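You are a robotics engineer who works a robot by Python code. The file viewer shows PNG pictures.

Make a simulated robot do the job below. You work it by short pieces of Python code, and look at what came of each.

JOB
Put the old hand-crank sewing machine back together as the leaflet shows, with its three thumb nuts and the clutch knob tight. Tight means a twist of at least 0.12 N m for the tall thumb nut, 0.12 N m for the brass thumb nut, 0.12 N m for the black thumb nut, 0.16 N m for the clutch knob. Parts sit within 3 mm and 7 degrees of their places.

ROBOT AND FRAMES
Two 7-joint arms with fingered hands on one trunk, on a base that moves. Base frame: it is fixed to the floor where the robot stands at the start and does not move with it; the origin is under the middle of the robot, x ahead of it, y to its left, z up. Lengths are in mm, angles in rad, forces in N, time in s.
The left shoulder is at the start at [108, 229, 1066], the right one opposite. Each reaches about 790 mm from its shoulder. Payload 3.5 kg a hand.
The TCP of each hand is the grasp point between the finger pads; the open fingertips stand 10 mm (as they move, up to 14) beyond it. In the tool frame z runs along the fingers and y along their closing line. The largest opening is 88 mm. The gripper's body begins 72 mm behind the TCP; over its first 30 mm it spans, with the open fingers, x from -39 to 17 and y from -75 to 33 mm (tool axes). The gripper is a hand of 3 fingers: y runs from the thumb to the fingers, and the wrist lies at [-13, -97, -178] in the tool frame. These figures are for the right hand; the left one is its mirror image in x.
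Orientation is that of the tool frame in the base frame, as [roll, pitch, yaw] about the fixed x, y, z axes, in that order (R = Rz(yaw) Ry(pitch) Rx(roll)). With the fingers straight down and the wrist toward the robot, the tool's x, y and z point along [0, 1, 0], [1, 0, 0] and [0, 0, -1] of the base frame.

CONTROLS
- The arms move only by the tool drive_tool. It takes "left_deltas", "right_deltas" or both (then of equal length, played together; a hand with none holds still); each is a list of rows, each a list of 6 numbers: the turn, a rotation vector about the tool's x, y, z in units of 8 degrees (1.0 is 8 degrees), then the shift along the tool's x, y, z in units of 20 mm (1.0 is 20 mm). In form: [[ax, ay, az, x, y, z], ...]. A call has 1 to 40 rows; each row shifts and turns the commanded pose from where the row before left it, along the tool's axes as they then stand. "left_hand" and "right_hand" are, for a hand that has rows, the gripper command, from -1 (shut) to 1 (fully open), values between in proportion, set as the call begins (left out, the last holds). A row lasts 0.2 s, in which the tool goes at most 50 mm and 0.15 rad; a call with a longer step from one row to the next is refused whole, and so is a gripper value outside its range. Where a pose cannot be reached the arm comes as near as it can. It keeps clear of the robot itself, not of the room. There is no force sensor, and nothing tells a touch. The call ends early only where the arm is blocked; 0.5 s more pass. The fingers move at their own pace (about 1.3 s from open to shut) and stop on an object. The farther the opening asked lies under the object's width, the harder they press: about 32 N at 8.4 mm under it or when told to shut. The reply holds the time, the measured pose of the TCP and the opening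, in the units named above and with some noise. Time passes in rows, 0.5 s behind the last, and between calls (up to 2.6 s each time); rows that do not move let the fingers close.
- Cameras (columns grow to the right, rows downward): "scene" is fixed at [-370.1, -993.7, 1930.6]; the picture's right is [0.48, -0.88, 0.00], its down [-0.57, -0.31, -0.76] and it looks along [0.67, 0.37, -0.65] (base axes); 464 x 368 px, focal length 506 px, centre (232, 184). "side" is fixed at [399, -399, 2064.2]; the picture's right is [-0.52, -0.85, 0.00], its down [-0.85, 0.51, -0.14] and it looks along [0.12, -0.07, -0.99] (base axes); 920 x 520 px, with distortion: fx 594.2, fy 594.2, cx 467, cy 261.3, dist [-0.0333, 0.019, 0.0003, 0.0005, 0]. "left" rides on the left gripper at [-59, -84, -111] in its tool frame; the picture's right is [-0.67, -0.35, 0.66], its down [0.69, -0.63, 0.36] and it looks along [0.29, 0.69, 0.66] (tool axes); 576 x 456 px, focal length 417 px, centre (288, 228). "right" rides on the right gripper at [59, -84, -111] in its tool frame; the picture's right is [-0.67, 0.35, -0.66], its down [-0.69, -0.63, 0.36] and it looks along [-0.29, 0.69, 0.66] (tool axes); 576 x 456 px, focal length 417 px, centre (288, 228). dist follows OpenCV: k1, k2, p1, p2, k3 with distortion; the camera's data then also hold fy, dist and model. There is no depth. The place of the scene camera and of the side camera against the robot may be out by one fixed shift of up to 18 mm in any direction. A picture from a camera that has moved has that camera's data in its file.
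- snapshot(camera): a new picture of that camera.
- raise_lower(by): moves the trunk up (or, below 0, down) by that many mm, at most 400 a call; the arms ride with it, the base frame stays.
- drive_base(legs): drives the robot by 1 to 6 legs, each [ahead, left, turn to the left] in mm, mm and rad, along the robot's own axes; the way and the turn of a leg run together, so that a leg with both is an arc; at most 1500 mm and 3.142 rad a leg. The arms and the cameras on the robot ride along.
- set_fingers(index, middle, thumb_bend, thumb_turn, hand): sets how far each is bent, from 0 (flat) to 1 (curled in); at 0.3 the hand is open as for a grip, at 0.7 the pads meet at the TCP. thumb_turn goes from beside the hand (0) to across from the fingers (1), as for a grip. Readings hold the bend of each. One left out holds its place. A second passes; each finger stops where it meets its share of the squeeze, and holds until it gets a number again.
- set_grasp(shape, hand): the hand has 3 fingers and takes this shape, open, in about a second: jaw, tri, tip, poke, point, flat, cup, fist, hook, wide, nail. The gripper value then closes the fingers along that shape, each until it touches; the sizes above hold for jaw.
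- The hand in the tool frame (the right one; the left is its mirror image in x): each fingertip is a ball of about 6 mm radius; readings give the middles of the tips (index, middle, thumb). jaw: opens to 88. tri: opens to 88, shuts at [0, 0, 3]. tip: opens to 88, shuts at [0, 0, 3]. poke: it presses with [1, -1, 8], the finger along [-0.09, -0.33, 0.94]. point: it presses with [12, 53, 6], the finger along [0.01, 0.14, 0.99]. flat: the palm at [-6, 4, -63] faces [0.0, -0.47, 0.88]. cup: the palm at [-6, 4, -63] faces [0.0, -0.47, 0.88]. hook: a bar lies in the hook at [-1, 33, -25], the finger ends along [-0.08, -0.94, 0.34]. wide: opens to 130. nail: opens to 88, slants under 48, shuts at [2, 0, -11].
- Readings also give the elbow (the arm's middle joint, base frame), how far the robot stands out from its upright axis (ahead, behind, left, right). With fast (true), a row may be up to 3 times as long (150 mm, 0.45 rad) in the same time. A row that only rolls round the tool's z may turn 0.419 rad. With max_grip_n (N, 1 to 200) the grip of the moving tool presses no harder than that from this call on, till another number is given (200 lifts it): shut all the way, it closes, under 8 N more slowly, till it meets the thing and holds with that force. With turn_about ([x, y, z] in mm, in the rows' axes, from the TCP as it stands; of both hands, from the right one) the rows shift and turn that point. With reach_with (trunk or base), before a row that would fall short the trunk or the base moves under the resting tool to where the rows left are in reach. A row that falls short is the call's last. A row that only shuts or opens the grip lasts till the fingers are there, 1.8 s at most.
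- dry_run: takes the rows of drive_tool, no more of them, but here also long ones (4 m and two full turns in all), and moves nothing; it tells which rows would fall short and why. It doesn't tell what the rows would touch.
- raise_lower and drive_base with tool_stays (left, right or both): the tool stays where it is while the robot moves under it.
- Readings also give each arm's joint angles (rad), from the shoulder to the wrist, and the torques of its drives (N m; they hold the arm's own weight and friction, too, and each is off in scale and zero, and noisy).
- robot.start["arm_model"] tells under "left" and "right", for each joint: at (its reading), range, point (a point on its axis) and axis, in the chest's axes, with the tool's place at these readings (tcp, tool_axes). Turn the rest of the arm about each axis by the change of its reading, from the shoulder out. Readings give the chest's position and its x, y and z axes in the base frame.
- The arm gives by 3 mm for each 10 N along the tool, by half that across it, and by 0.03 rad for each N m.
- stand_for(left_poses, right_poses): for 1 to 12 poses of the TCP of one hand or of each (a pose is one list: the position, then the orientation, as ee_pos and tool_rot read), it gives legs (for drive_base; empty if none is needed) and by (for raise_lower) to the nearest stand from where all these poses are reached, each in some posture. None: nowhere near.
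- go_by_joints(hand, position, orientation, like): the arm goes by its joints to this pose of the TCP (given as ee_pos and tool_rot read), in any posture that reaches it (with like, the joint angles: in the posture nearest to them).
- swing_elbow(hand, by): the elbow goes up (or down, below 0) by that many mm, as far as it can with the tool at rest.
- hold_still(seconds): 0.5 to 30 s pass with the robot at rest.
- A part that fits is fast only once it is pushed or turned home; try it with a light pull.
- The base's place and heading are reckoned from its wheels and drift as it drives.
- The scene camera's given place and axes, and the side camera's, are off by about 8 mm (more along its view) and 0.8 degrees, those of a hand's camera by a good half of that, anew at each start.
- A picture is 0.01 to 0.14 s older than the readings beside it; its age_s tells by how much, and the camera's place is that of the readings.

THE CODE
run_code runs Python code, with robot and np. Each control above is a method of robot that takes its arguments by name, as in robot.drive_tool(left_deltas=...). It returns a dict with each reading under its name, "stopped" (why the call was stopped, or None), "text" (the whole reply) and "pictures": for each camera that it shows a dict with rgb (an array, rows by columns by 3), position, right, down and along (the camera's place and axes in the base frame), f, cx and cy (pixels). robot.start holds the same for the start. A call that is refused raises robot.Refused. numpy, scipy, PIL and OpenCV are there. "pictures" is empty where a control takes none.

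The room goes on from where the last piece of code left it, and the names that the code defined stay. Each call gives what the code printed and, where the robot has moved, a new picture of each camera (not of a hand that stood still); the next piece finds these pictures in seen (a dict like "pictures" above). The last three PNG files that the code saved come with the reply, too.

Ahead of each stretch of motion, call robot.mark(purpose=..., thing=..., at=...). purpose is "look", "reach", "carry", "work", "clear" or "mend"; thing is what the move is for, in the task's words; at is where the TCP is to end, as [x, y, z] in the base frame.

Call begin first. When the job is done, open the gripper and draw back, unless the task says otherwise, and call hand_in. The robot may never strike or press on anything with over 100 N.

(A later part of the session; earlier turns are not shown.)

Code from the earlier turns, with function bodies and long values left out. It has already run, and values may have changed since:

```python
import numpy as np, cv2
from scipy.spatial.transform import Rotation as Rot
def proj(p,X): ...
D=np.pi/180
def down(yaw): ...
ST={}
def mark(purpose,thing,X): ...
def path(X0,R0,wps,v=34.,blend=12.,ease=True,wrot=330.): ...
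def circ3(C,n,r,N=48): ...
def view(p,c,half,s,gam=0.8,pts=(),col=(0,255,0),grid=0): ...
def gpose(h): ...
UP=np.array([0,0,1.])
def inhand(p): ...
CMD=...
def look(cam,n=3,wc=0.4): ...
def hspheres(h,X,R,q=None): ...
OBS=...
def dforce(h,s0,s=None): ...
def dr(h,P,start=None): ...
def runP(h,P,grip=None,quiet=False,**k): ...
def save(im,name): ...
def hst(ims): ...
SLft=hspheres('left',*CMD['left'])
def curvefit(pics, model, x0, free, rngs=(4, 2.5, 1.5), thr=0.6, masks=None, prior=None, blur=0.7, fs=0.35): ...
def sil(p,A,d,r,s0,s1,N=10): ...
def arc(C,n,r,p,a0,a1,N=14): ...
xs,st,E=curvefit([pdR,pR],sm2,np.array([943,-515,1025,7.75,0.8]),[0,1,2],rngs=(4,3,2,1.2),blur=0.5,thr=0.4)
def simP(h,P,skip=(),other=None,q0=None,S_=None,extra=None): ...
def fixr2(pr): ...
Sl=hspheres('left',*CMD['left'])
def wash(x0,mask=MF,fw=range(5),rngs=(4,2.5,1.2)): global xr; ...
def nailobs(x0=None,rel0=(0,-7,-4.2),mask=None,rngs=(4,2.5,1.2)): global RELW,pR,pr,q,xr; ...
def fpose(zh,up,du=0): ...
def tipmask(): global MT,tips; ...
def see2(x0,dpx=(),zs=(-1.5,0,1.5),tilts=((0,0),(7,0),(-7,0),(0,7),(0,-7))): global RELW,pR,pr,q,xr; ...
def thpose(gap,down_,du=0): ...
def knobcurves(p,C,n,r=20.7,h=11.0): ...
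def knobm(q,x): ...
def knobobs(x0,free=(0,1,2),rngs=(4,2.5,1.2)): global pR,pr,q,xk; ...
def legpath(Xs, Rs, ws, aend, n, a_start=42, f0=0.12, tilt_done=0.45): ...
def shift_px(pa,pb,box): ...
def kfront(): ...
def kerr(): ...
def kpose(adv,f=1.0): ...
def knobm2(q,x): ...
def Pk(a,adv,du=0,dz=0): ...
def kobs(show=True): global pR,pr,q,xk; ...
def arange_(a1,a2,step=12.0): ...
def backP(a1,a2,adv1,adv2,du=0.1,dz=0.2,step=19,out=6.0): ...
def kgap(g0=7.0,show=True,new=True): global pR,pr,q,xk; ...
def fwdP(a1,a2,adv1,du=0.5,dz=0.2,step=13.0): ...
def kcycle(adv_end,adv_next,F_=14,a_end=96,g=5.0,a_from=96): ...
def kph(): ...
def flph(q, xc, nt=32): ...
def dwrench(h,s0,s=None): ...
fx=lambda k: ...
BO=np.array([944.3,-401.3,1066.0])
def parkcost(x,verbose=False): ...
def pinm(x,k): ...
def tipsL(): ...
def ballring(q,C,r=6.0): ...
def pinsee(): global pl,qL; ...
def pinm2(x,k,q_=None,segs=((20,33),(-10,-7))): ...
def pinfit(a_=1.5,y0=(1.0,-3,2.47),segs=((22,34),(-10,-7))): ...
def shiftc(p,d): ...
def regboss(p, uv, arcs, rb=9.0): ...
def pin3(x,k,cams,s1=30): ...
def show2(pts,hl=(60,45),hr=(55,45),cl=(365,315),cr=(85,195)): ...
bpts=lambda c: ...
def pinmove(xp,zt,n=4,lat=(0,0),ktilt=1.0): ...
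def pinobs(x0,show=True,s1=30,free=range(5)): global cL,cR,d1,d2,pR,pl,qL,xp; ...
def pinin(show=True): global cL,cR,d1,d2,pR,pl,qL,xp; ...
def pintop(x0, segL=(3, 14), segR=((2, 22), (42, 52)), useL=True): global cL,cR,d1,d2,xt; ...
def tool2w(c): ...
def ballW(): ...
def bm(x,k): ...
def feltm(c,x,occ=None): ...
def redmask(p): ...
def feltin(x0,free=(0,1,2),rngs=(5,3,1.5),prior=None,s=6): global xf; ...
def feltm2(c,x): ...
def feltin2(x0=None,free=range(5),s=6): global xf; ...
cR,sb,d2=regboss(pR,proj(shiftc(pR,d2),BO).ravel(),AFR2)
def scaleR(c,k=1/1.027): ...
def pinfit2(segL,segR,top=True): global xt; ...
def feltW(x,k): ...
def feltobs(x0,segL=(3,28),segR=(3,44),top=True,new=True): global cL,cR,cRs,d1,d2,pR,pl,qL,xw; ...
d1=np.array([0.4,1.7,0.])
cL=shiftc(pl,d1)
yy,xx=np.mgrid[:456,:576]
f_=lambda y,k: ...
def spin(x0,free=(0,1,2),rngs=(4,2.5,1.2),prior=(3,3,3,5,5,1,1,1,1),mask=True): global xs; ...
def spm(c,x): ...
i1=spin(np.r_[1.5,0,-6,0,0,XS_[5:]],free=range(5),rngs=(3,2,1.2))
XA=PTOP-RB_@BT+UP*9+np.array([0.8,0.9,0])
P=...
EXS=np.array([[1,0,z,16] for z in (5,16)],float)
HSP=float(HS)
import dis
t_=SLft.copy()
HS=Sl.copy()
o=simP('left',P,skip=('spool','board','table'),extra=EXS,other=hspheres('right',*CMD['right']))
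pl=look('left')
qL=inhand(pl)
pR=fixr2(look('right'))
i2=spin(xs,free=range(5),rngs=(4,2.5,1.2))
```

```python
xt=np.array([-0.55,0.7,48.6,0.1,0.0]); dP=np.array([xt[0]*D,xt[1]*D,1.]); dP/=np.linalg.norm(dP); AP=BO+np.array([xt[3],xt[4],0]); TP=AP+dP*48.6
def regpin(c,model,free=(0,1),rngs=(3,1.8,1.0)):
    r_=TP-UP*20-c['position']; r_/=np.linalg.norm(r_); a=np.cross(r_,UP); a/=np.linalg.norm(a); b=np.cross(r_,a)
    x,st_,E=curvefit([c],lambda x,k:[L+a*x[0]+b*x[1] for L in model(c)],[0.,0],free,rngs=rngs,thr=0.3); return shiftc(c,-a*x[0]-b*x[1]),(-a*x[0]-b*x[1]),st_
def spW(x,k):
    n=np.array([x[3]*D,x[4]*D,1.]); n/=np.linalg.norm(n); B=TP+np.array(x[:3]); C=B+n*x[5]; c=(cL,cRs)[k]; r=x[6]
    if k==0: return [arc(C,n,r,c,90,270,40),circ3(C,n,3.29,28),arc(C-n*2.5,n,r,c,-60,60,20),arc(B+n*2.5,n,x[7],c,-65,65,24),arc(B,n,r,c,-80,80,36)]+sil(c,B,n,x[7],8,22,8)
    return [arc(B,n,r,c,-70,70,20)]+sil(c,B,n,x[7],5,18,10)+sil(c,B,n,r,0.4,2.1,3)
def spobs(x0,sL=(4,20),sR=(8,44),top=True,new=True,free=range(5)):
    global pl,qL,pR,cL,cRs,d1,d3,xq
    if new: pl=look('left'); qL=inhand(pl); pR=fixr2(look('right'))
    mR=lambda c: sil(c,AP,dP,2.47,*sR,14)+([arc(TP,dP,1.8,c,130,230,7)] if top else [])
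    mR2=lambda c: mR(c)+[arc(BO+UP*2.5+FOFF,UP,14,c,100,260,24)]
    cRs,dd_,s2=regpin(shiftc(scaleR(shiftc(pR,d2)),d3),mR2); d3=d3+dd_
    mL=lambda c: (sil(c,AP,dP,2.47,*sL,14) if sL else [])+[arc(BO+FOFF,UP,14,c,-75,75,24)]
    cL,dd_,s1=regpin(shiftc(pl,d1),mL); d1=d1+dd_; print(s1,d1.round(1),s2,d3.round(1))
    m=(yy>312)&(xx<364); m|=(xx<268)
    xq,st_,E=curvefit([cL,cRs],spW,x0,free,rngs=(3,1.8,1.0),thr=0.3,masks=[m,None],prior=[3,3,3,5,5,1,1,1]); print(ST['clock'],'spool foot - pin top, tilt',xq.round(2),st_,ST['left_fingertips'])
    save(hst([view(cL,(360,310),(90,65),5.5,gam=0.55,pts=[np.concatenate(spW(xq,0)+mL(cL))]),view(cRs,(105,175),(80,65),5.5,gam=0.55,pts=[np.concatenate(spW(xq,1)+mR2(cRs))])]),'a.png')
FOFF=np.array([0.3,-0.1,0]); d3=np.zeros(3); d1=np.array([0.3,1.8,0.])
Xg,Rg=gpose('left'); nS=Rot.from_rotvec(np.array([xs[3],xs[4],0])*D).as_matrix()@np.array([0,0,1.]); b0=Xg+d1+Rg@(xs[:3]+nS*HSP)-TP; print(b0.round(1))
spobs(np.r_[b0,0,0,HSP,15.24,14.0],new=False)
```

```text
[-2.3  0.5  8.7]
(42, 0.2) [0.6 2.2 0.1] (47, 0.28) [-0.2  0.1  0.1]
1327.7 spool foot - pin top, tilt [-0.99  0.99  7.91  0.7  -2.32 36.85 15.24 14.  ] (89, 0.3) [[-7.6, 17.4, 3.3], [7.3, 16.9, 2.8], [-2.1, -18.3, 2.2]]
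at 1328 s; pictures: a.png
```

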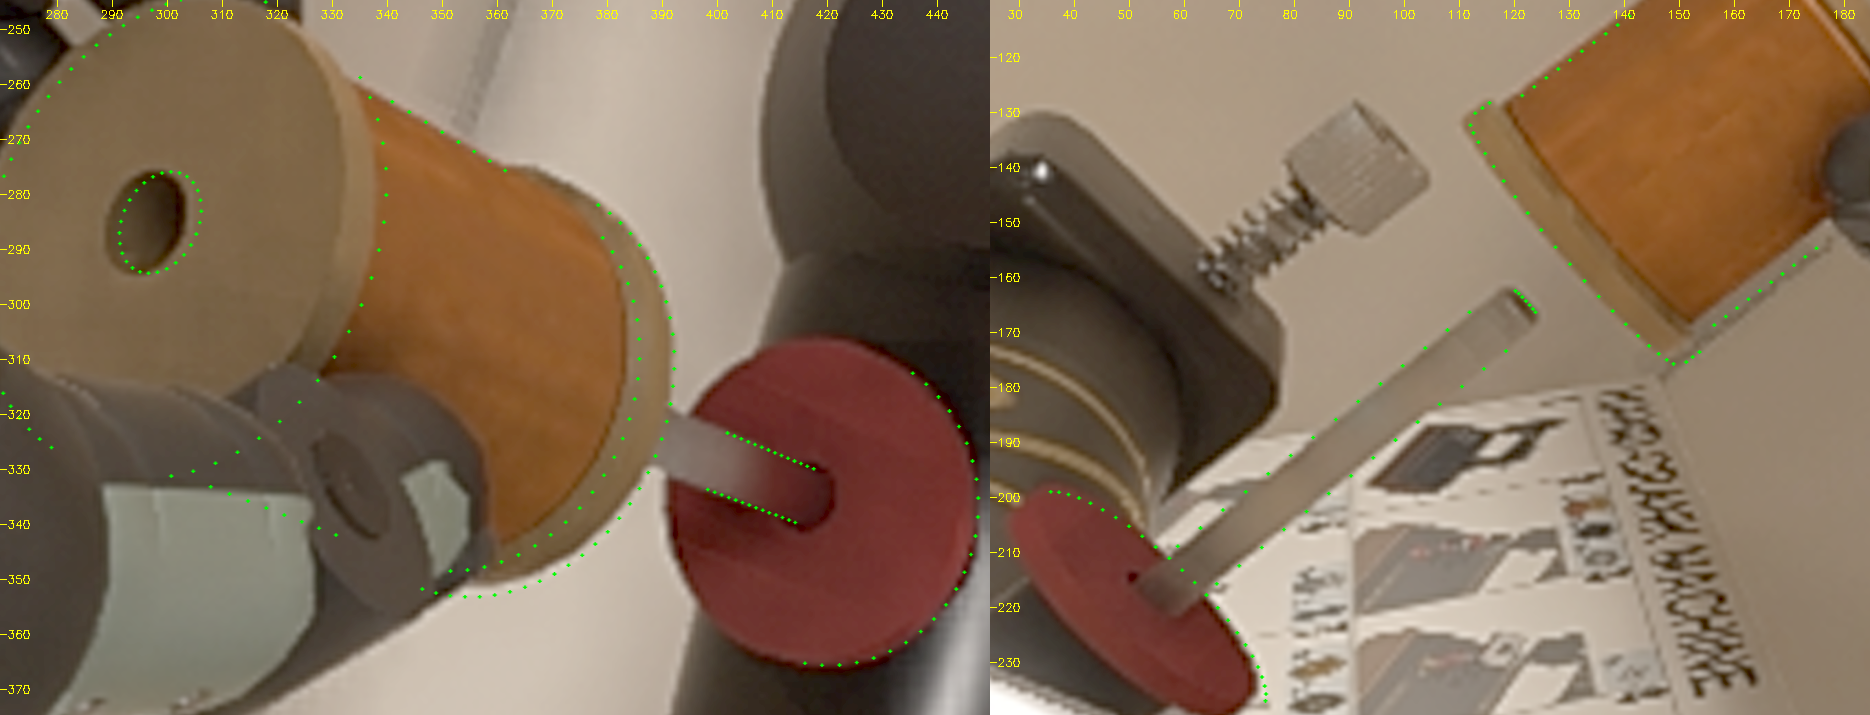

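```python
def spobs(x0,sL=(8,24),sR=(8,44),top=True,new=True):
    global pl,qL,pR,cL,cRs,d1,d3,xq
    if new: pl=look('left'); qL=inhand(pl); pR=fixr2(look('right'))
    mR=lambda c: sil(c,AP,dP,2.47,*sR,14)+([arc(TP,dP,1.8,c,130,230,7)] if top else [arc(BO+UP*2.5+FOFF,UP,14,c,100,260,24)])
    cRs,dd_,s2=regpin(shiftc(scaleR(shiftc(pR,d2)),d3),mR); d3=d3+dd_
    mL=lambda c: sil(c,AP,dP,2.47,*sL,14)
    cL,dd_,s1=regpin(shiftc(pl,d1),mL,free=(0,)); d1=d1+dd_; print(s1,d1.round(1),s2,d3.round(1))
    xl,st1,E=curvefit([cL],lambda x,k:spW(x,0),x0,[0,1,3,4],rngs=(3,1.8,1.0),thr=0.3,masks=[((yy>312)&(xx<364))|(xx<268)],prior=[3,3,3,1,1,1,1,1]); 
    x1=np.array(x0,float); x1[[1,4]]=xl[[1,4]]
    xr,st2,E=curvefit([cRs],lambda x,k:spW(x,1),x1,[0,2,3,6,7],rngs=(1.8,1.0),thr=0.3,prior=[3,3,3,1,1,1,0.3,0.3])
    print(ST['clock'],'left',xl[:5].round(2),st1,'right',xr.round(2),st2,ST['left_fingertips']); xq=xr.copy(); xq[6:]=x0[6:]
    save(hst([view(cL,(360,310),(90,65),5.5,gam=0.55,pts=[np.concatenate(spW(xl,0)+mL(cL))]),view(cRs,(105,175),(80,65),5.5,gam=0.55,pts=[np.concatenate(spW(xr,1)+mR(cRs))])]),'a.png')
d1=np.array([0.3,2.0,0.]); spobs(np.r_[-2.0,0.5,8.0,0,0,HSP,15.24,14.0],new=False)
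```

```text
(27, 0.18) [0.3 2.3 0. ] (32, 0.25) [-0.3  0.1  0.1]
1327.7 left [-1.05  0.62  8.    1.14 -1.34] (76, 0.23) right [-2.07  0.62  7.44  0.36 -1.34 36.85 14.64 13.42] (43, 0.08) [[-7.6, 17.4, 3.3], [7.3, 16.9, 2.8], [-2.1, -18.3, 2.2]]
at 1328 s; pictures: a.png
```

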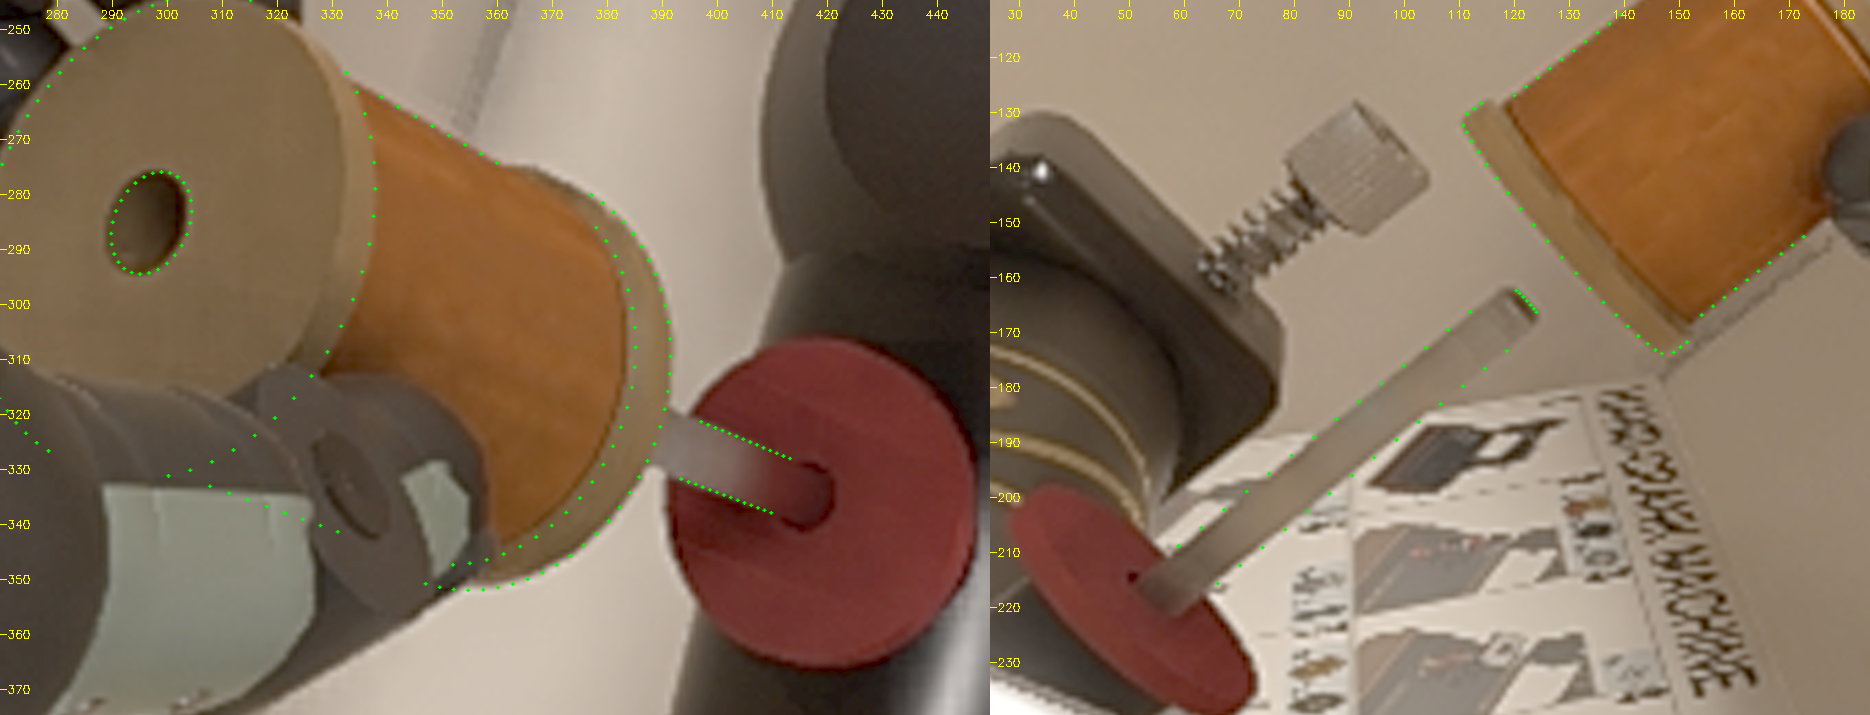

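```python
X0,R0=CMD['left']; dl=np.array([2.1,-0.6,-6.0])
runP('left',[(X0+dl*np.array([min(1,s*1.5)]*2+[s]),R0) for s in (0.35,0.75,1)])
spobs(np.r_[0,0,1.7,0.4,-1.0,HSP-0.6,14.9,13.6],sL=(6,18),sR=(8,42),top=False)
```

```text
left t 1328.8 cmd [ 945.4 -403.2 1148.5] rd [-1.2 -0.1  1.9] G [-0.9  0.   0.5] rot [ 0.2 -0.1  0.1] w 22.8 F [-1.1  1.   1.2] t567 [-0.11 -0.   -0.01]
     q [ 1.96  0.77 -1.19  1.7   1.9  -1.52  1.3 ]
(24, 0.2) [0.3 2.7 0. ] (40, 0.22) [-0.2  0.1  0.3]
1328.8 left [-1.04  0.    1.7   1.47 -1.03] (56, 0.32) right [ 0.2   0.    1.36  1.11 -1.03 36.25 14.76 13.6 ] (8, 0.03) [[-7.6, 17.4, 3.3], [7.3, 16.9, 2.8], [-1.3, -18.1, 2.5]]
at 1329 s; pictures: scene, left, side, a.png
```

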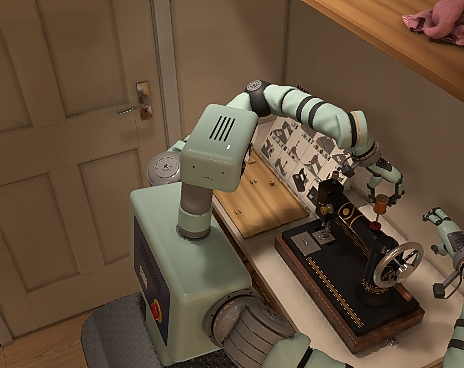

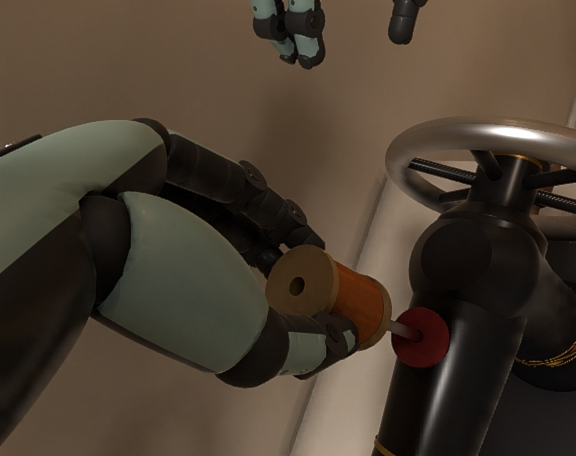

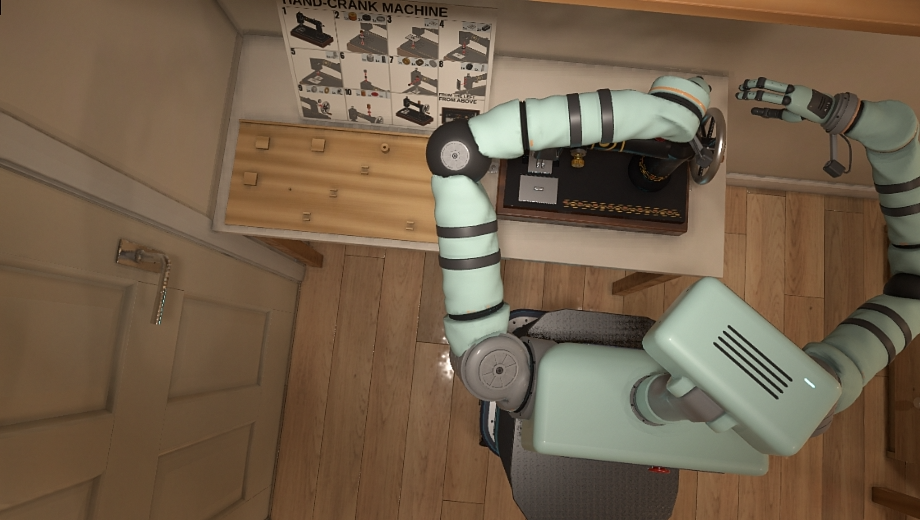

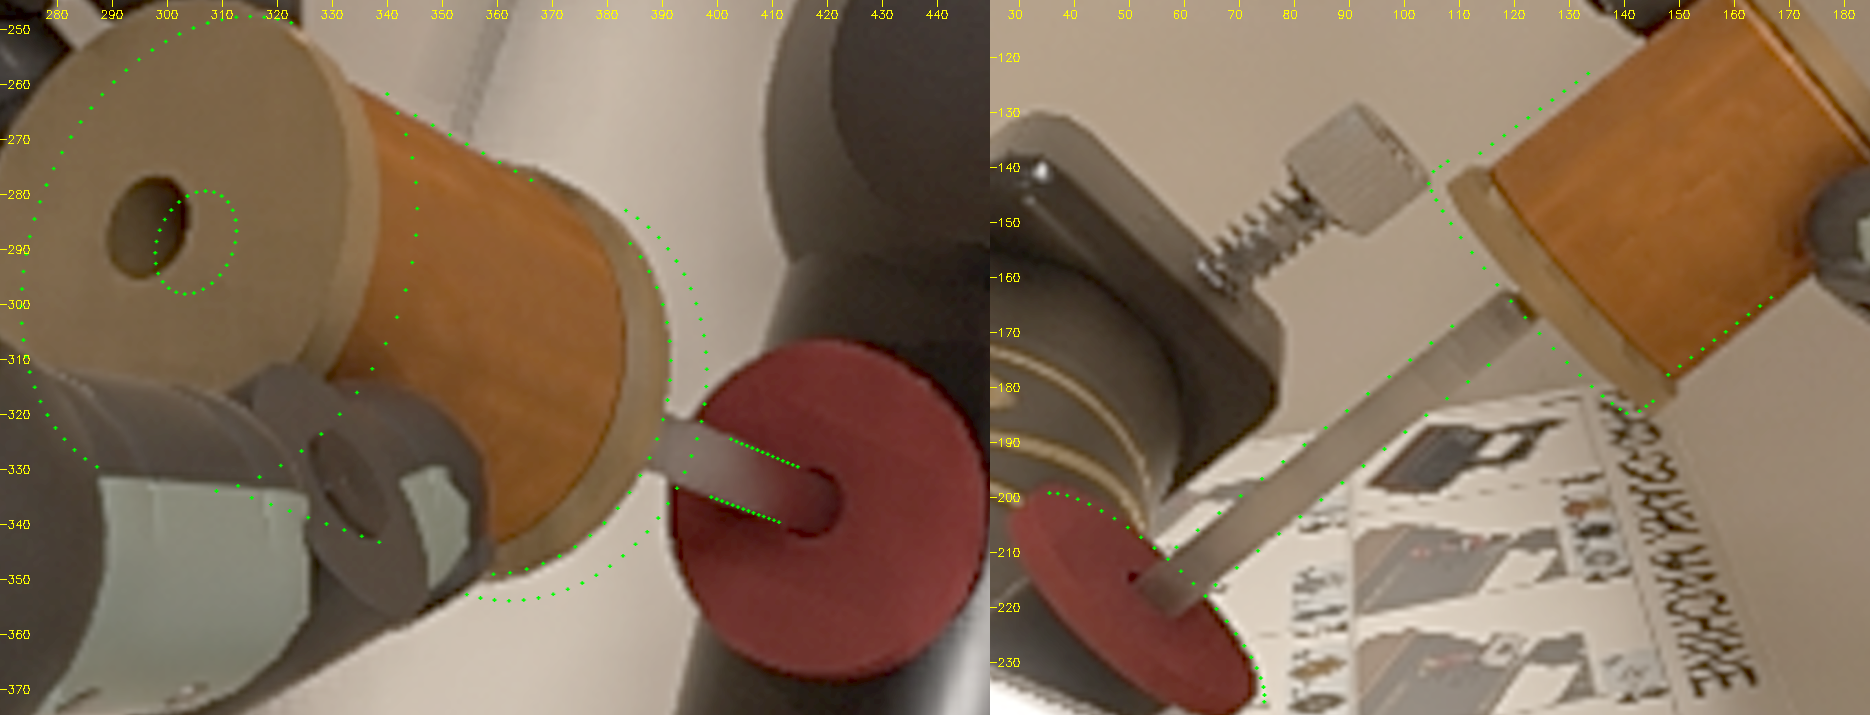

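```python
spobs(np.r_[1.7,-0.2,2.9,0.4,-1.0,HSP-0.6,14.9,13.6],sL=(6,18),sR=(8,42),top=False,new=False)
```

```text
(24, 0.18) [0.3 2.7 0. ] (40, 0.22) [-0.2  0.1  0.3]
1328.8 left [ 1.32 -0.05  2.9   1.67 -1.68] (82, 0.38) right [ 1.67 -0.05  2.74 -0.63 -1.68 36.25 14.57 13.42] (44, 0.12) [[-7.6, 17.4, 3.3], [7.3, 16.9, 2.8], [-1.3, -18.1, 2.5]]
at 1329 s; pictures: a.png
```

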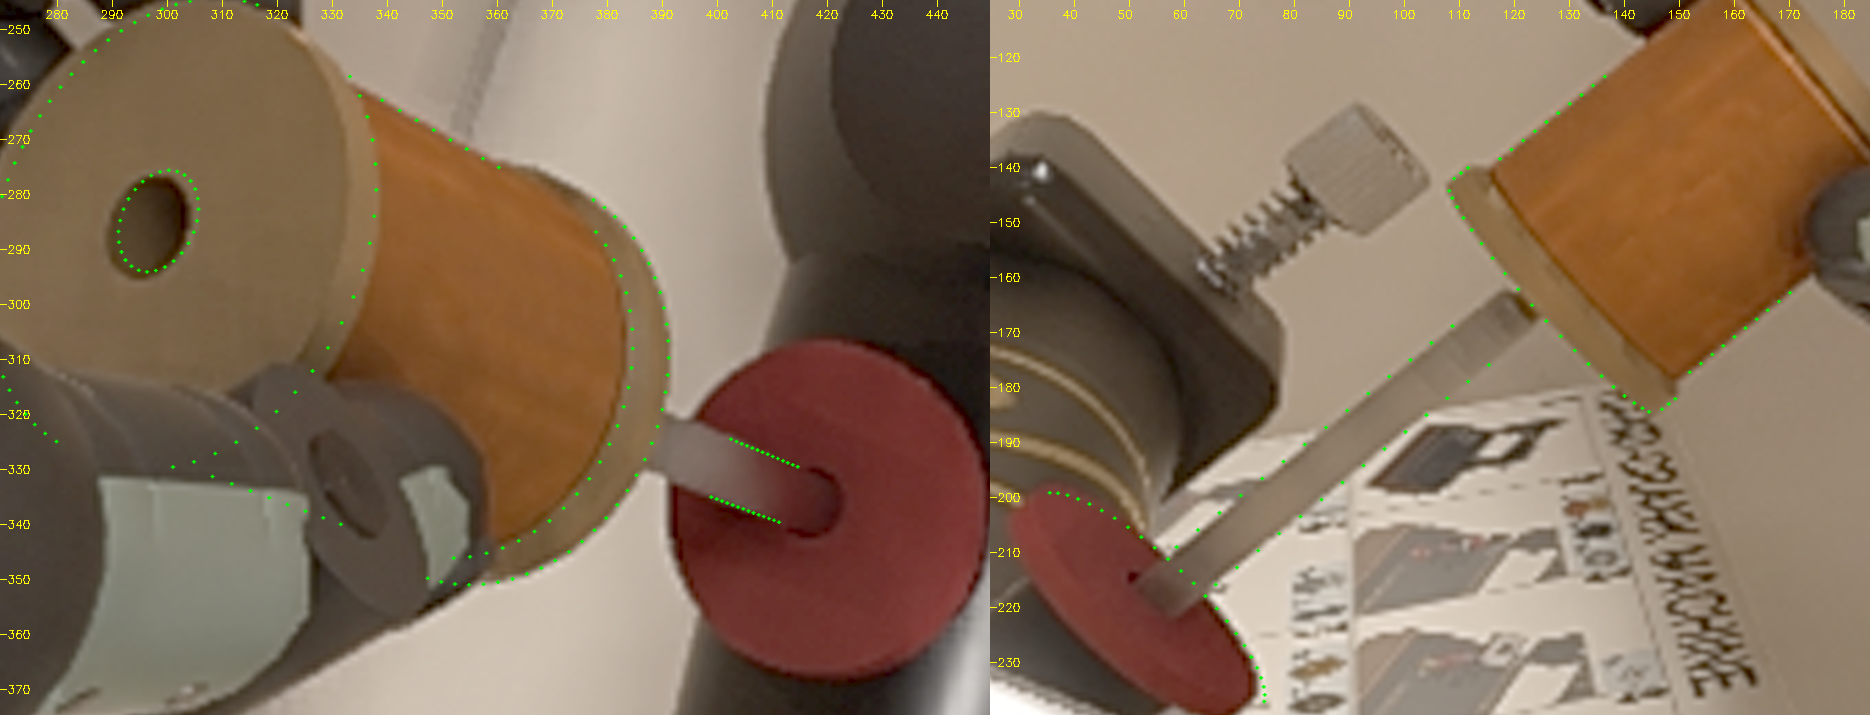

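```python
X0,R0=CMD['left']; S0=dict(ST); dl=np.array([-1.5,0.1,-5.5])
runP('left',[(X0+dl*np.array([min(1,s*3)]*2+[s]),R0) for s in (0.2,0.42,0.7,1)]); print(dforce('left',S0))
spobs(np.r_[0,0,-2.5,0,-1.0,HSP-0.6,14.7,13.5],sL=(6,16),sR=(8,38),top=False); i2=spin(xs,free=range(5),rngs=(4,2.5,1.2))
```

```text
left t 1329.9 cmd [ 943.9 -403.1 1143. ] rd [-0.2 -0.9  0.9] G [-1.  -0.2  1.2] rot [ 0.2 -0.1  0.1] w 22.1 F [-1.   0.9  1.1] t567 [-0.09  0.03  0.02]
     q [ 1.95  0.77 -1.2   1.72  1.89 -1.51  1.31]
[ 0.1 -0.1 -0.1]
(28, 0.2) [0.3 2.5 0. ] (40, 0.21) [-0.2  0.1  0.4]
1329.9 left [ 0.54 -0.87 -2.5   0.41 -1.03] (69, 0.33) right [ 0.28 -0.87 -2.76 -0.97 -1.03 36.25 14.4  13.38] (45, 0.15) [[-7.6, 17.4, 3.3], [7.3, 16.9, 2.8], [-1.3, -18.1, 2.5]]
1329.9 spool in hand [-0.44  0.25 -6.21 -1.02  0.99] (84, 0.14) [[-7.6, 17.4, 3.3], [7.3, 16.9, 2.8], [-1.3, -18.1, 2.5]] 22.1
at 1330 s; pictures: scene, left, side, a.png
```

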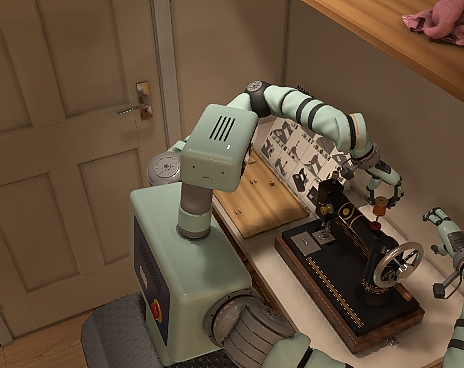

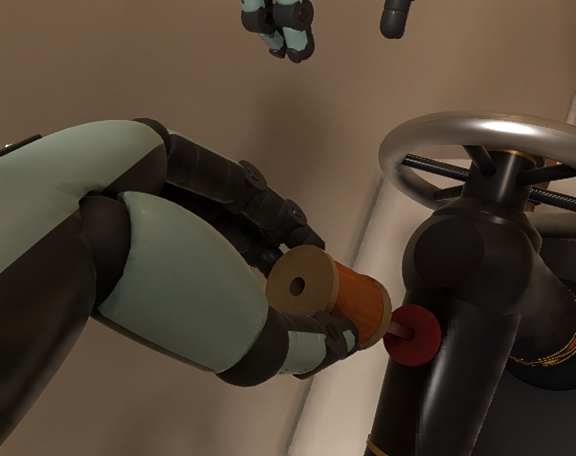

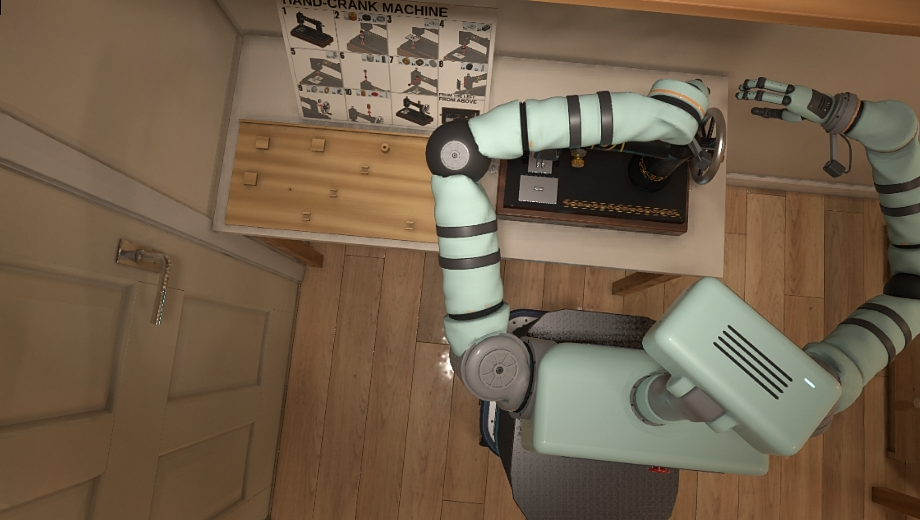

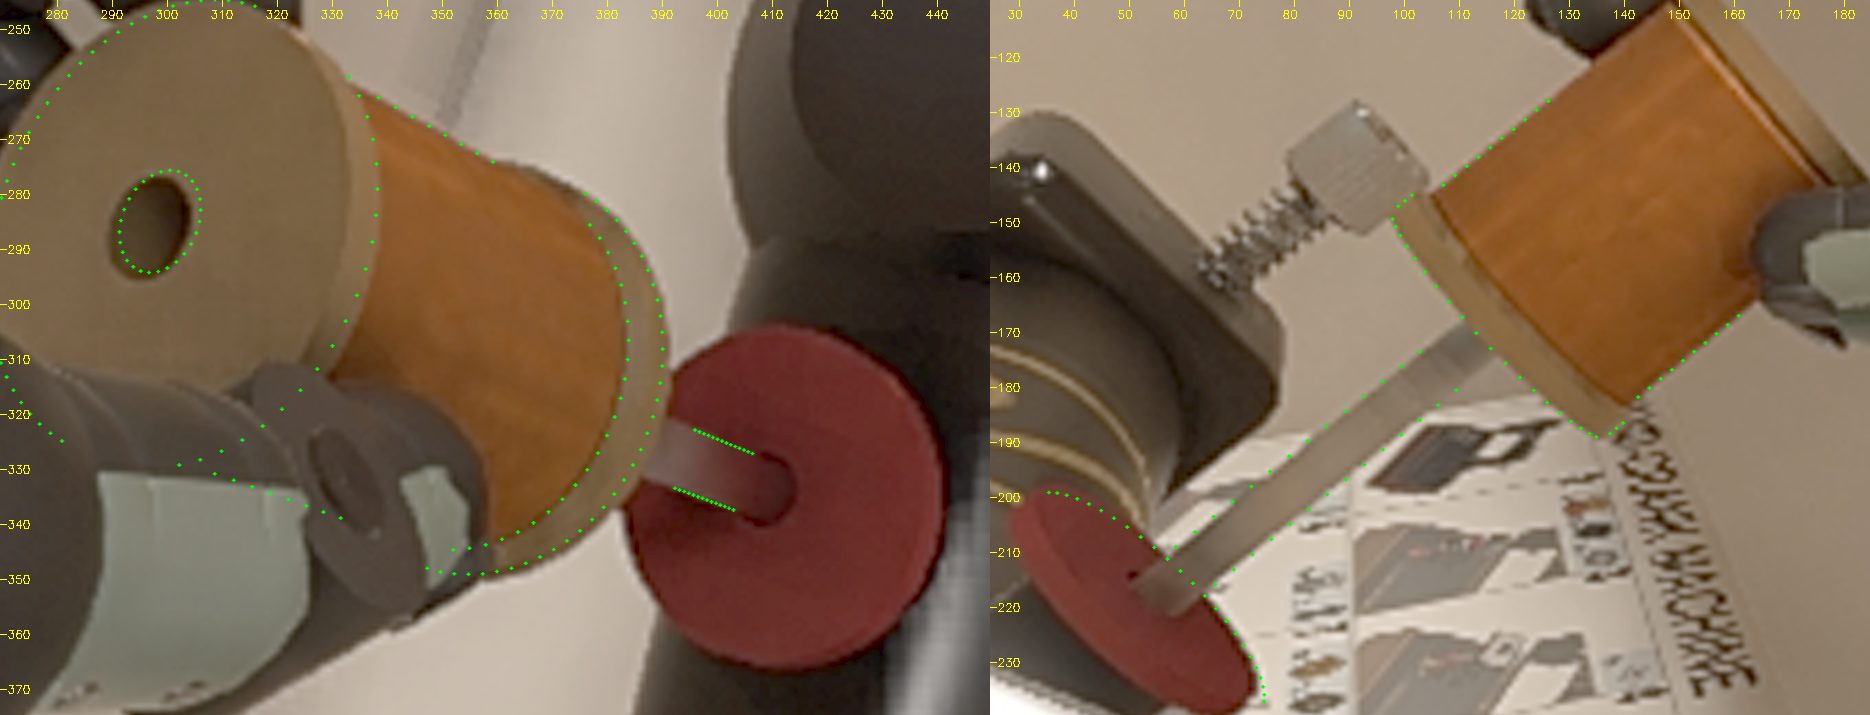

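```python
X0,R0=CMD['left']; dl=np.array([0.1,0.0,-43.8])
P=[(X0+dl*s,R0) for s in (0.05,0.14,0.28,0.46,0.64,0.79,0.9,0.96,1)]
mark('carry','spool',P[-1][0])
runP('left',P); print(dforce('left',S0))
pl=look('left'); qL=inhand(pl); pR=fixr2(look('right')); i2=spin(xs,free=range(5),rngs=(4,2.5,1.2))
save(hst([view(pl,(330,295),(85,65),5.5,gam=0.55),view(pR,(80,195),(75,65),5.8,gam=0.55)]),'a.png')
```

```text
left t 1332.1 cmd [ 944.  -403.1 1099.2] rd [-2.  -0.2  1.2] G [-1.3  0.   1.2] rot [ 0.2 -0.2  0.1] w 22.6 F [ 0.5 -0.3  2.1] t567 [ 0.23 -0.06 -0.01]
     q [ 1.87  0.76 -1.23  1.78  1.77 -1.46  1.35]
[ 1.9 -1.5  0.4]
1332.1 spool in hand [ 0.23  0.39 -6.59 -0.94  0.43] (75, 0.17) [[-7.6, 17.4, 3.3], [7.3, 16.9, 2.8], [-0.5, -17.9, 3.9]] 22.6
at 1332 s; pictures: scene, left, side, a.png
```

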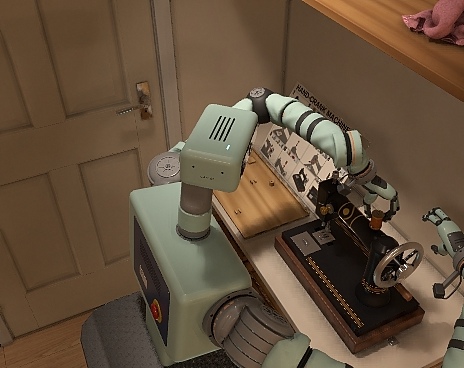

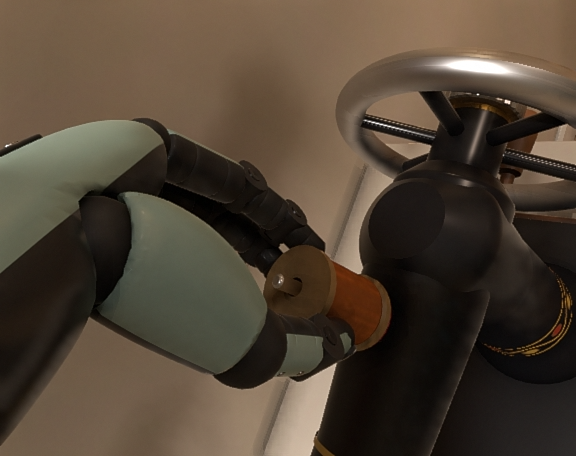

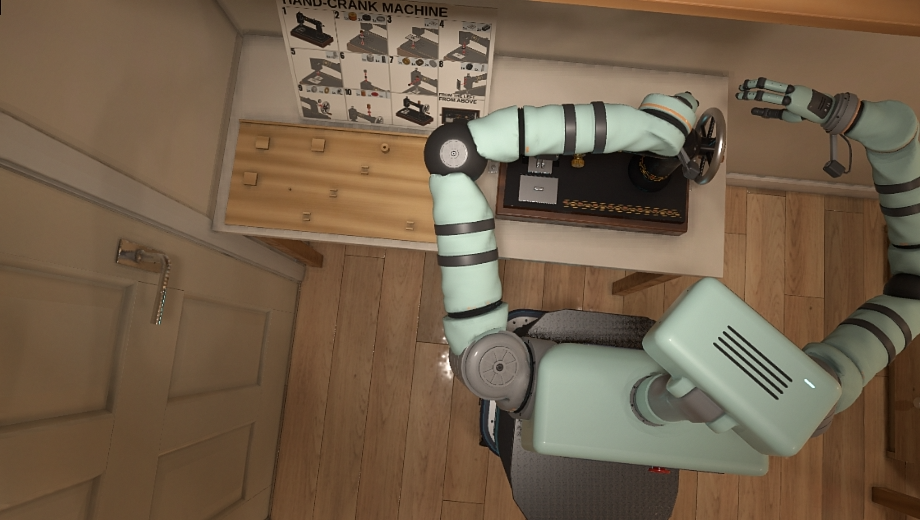

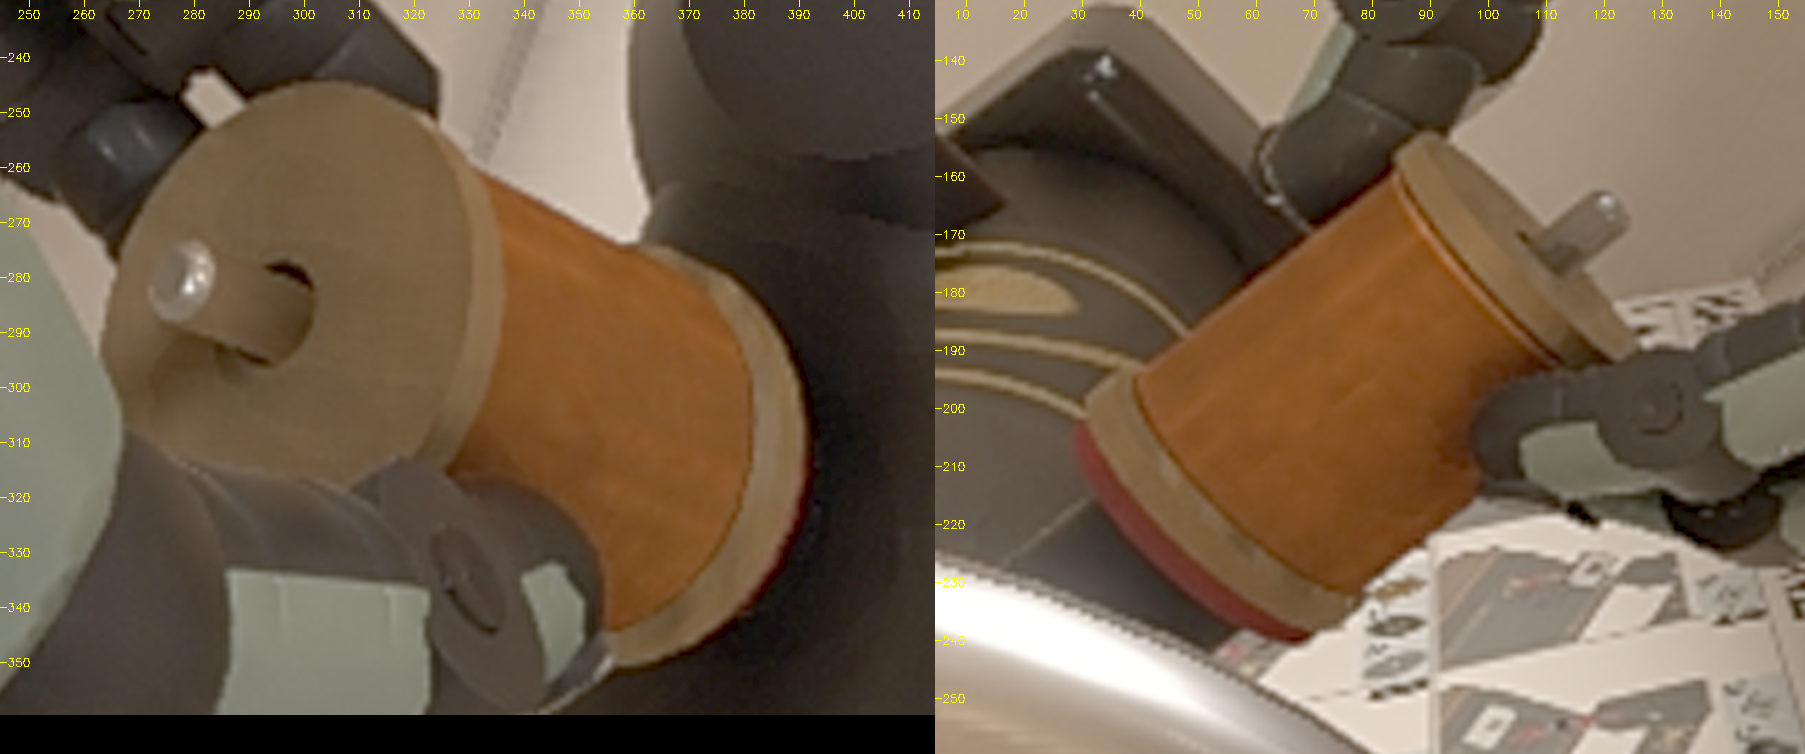

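```python
X0,R0=CMD['left']
OBS['pin']=lambda P_: np.hypot(np.hypot(P_[:,0]-BO[0],P_[:,1]-BO[1]),np.maximum(P_[:,2]-1110,0))-15
Pa=[(X0+np.array(d_),R0) for d_ in ([0,0,0.3],[0,0,1.5],[0,0,10],[-1,1,26],[-8,6,44])]
XL=np.array([800,-290,1090.]); RL=down(0)
Pb=path(*Pa[-1],[(np.array([880,-360,1150.]),down(-22)),(XL,RL)],v=30,blend=30)
Pl=Pa+Pb; o=simP('left',Pl,skip=('spool','pin'))
Xr,Rr=CMD['right']; XR=np.array([880,-640,1140.])
Pr=path(Xr,Rr,[(XR,Rr)],v=16); o2=simP('right',Pr,skip=('spool',))
cam=XL+RL@qL['position']
for nm,pt in dict(tension=(905,-270,985),plate=(940,-215,862),nut=(945,-217,1085),spool=BO+UP*20).items(): print(nm,proj(qL,RL.T@(np.array(pt)-XL)).round())
print(dr('left',Pl)['text'][:120],dr('right',Pr)['text'][:120])
```

```text
left rows 14 err 0.2 dq 0.17 m 0.05 q [ 2.23  1.04 -1.49  2.46  2.   -1.73  2.48] 
    clear [(25.6, 'pillar', 0, 0), (30.8, 'arm', 0, 0)] 
right rows 12 err 0.1 dq 0.07 m 0.68 q [ 0.36  1.37  0.1   1.83 -0.81  1.2   1.64] 
    clear [] 
tension [325. 239.]
plate [347. 297.]
nut [151. 201.]
spool [354. -50.]
every row is in reach
left fingertips at the last pose, as now bent (base frame): [[486.0, -720.0, 1088.0], [495.0, -708 every row is in reach
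right fingertips at the last pose, as now bent (base frame): [[352.0, -1013.0, 1159.0], [359.0, -1
at 1332 s; pictures: scene, side
```

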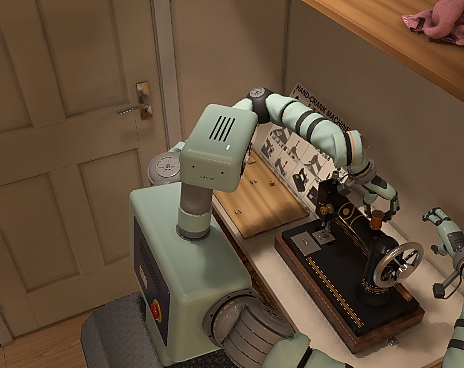

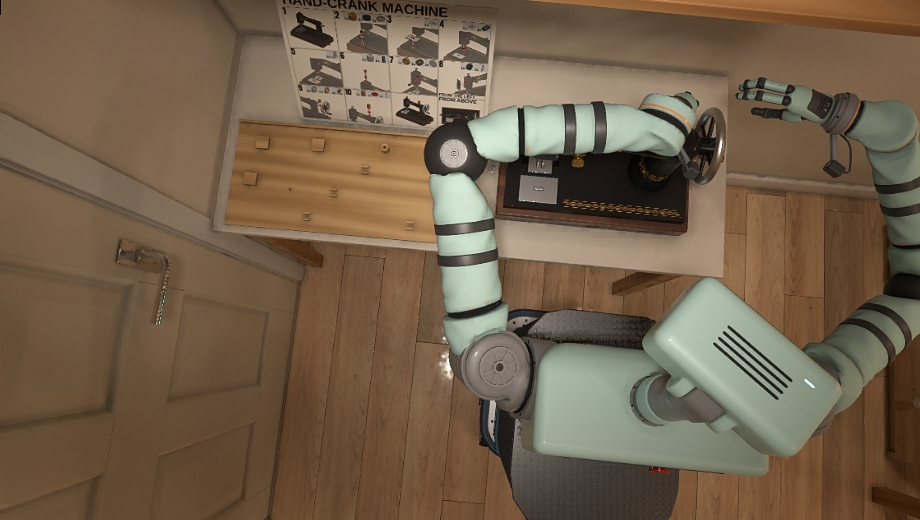

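```python
XL=np.array([805,-175,1110.]); RL=down(-32)
Pb=path(*Pa[-1],[(np.array([880,-335,1155.]),down(-35)),(XL,RL)],v=34,blend=30)
Pl=Pa+Pb; o=simP('left',Pl,skip=('spool','pin'))
assert o[1]>0.15 and o[2]<1
mark('clear','spool',XL)
runP('left',Pl,grip=1.0)
pl=look('left'); pR=fixr2(look('right'))
save(hst([view(pl,(288,228),(288,228),1.9,gam=0.55),view(pR,(80,195),(75,72),5.8,gam=0.55)]),'a.png')
```

```text
left rows 15 err 0.2 dq 0.36 m 0.03 q [ 1.16  1.55 -0.39  2.48  2.13 -1.6   1.27] 
    clear [(25.6, 'pillar', 0, 0), (30.8, 'arm', 0, 0)] 
Traceback (most recent call last):
  File "code752", line 4, in <module>
    assert o[1]>0.15 and o[2]<1
           ^^^^^^^^^^^^^^^^^^^^
AssertionError
at 1332 s; pictures: none, as the robot has not moved
```

```python
for XL,yw in [((850,-330,1190),-35),((840,-300,1170),-35),((830,-260,1130),-35),((830,-120,1060),-35),((835,-100,1010),-40),((840,-60,1000),-30)]:
    XL=np.array(XL,float); Pb=path(*Pa[-1],[(np.array([900,-370,1160.]),down(-35)),(XL,down(yw))],v=34,blend=30); print(XL,yw); o=simP('left',Pa+Pb,skip=('spool','pin'))
    print([ (nm,proj(qL,down(yw).T@(np.array(pt)-XL)).round().tolist()) for nm,pt in dict(tension=(905,-270,985),plate=(940,-215,862),nut=(945,-217,1085),face=(945,-190,980)).items()])
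```

```text
[ 850. -330. 1190.] -35
left rows 11 err 0.1 dq 0.09 m 0.43 q [ 2.05  1.08 -1.13  2.08  2.12 -1.59  1.45] 
    clear [(25.6, 'pillar', 0, 0), (30.8, 'arm', 0, 0)] 
[('tension', [401.0, 423.0]), ('plate', [413.0, 469.0]), ('nut', [246.0, 468.0]), ('face', [329.0, 501.0])]
[ 840. -300. 1170.] -35
left rows 12 err 0.1 dq 0.1 m 0.31 q [ 1.98  1.19 -1.11  2.2   2.1  -1.55  1.43] 
    clear [(25.6, 'pillar', 0, 0), (30.8, 'arm', 0, 0)] 
[('tension', [388.0, 375.0]), ('plate', [403.0, 433.0]), ('nut', [231.0, 412.0]), ('face', [317.0, 456.0])]
[ 830. -260. 1130.] -35
left rows 13 err 0.2 dq 0.11 m 0.16 q [ 1.84  1.34 -1.09  2.36  2.01 -1.46  1.38] 
    clear [(25.6, 'pillar', 0, 0), (30.8, 'arm', 0, 0)] 
[('tension', [366.0, 307.0]), ('plate', [387.0, 384.0]), ('nut', [196.0, 334.0]), ('face', [294.0, 395.0])]
[ 830. -120. 1060.] -35
left rows 17 err 0.2 dq 0.14 m 0.07 q [ 1.4   1.89 -1.05  2.45  1.94 -1.01  0.7 ] 
    clear [(25.6, 'pillar', 0, 0), (30.8, 'arm', 0, 0)] 
[('tension', [377.0, 78.0]), ('plate', [397.0, 220.0]), ('nut', [193.0, 63.0]), ('face', [298.0, 189.0])]
[ 835. -100. 1010.] -40
left rows 18 err 0.2 dq 0.17 m 0.1 q [ 1.22  1.9  -1.09  2.41  1.85 -0.81  0.44] 
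    clear [(25.6, 'pillar', 0, 0), (30.8, 'arm', 0, 0), (31.6, 'head', 2, 13)] 
[('tension', [328.0, 11.0]), ('plate', [366.0, 185.0]), ('nut', [112.0, -19.0]), ('face', [251.0, 141.0])]
[ 840.  -60. 1000.] -30
left rows 19 err 0.2 dq 0.15 m 0.1 q [ 1.22  1.99 -1.19  2.39  1.74 -0.74  0.53] 
    clear [(25.6, 'pillar', 0, 0), (25.7, 'head', 2, 13), (30.8, 'arm', 0, 0)] 
[('tension', [402.0, -101.0]), ('plate', [413.0, 114.0]), ('nut', [170.0, -167.0]), ('face', [299.0, 44.0])]
at 1332 s; pictures: none, as the robot has not moved
```

```python
XL=np.array([835,-300,1172.]); Pb=path(*Pa[-1],[(np.array([905,-372,1160.]),down(-35)),(XL,down(-35))],v=30,blend=30)
Pl=Pa+Pb; o=simP('left',Pl,skip=('spool','pin')); assert o[1]>0.15 and o[2]<1
mark('clear','spool',XL)
runP('left',Pl,grip=1.0)
pl=look('left'); pR=fixr2(look('right'))
save(hst([view(pl,(288,228),(288,228),1.9,gam=0.55),view(pR,(80,195),(75,72),5.8,gam=0.55)]),'a.png')
```

```text
left rows 12 err 0.1 dq 0.1 m 0.3 q [ 1.99  1.19 -1.11  2.21  2.11 -1.55  1.44] 
    clear [(25.6, 'pillar', 0, 0), (30.8, 'arm', 0, 0)] 
left t 1339.9 cmd [ 835. -300. 1172.] rd [-1.6  0.1  0.8] G [-2.   0.6  0.8] rot [ 0.3 -0.2  0.1] w 81.1 F [-0.3  0.5  0.9] t567 [ 0.04 -0.07 -0.02]
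     q [ 2.01  1.21 -1.11  2.23  2.12 -1.55  1.45]
at 1340 s; pictures: scene, left, side, a.png
```

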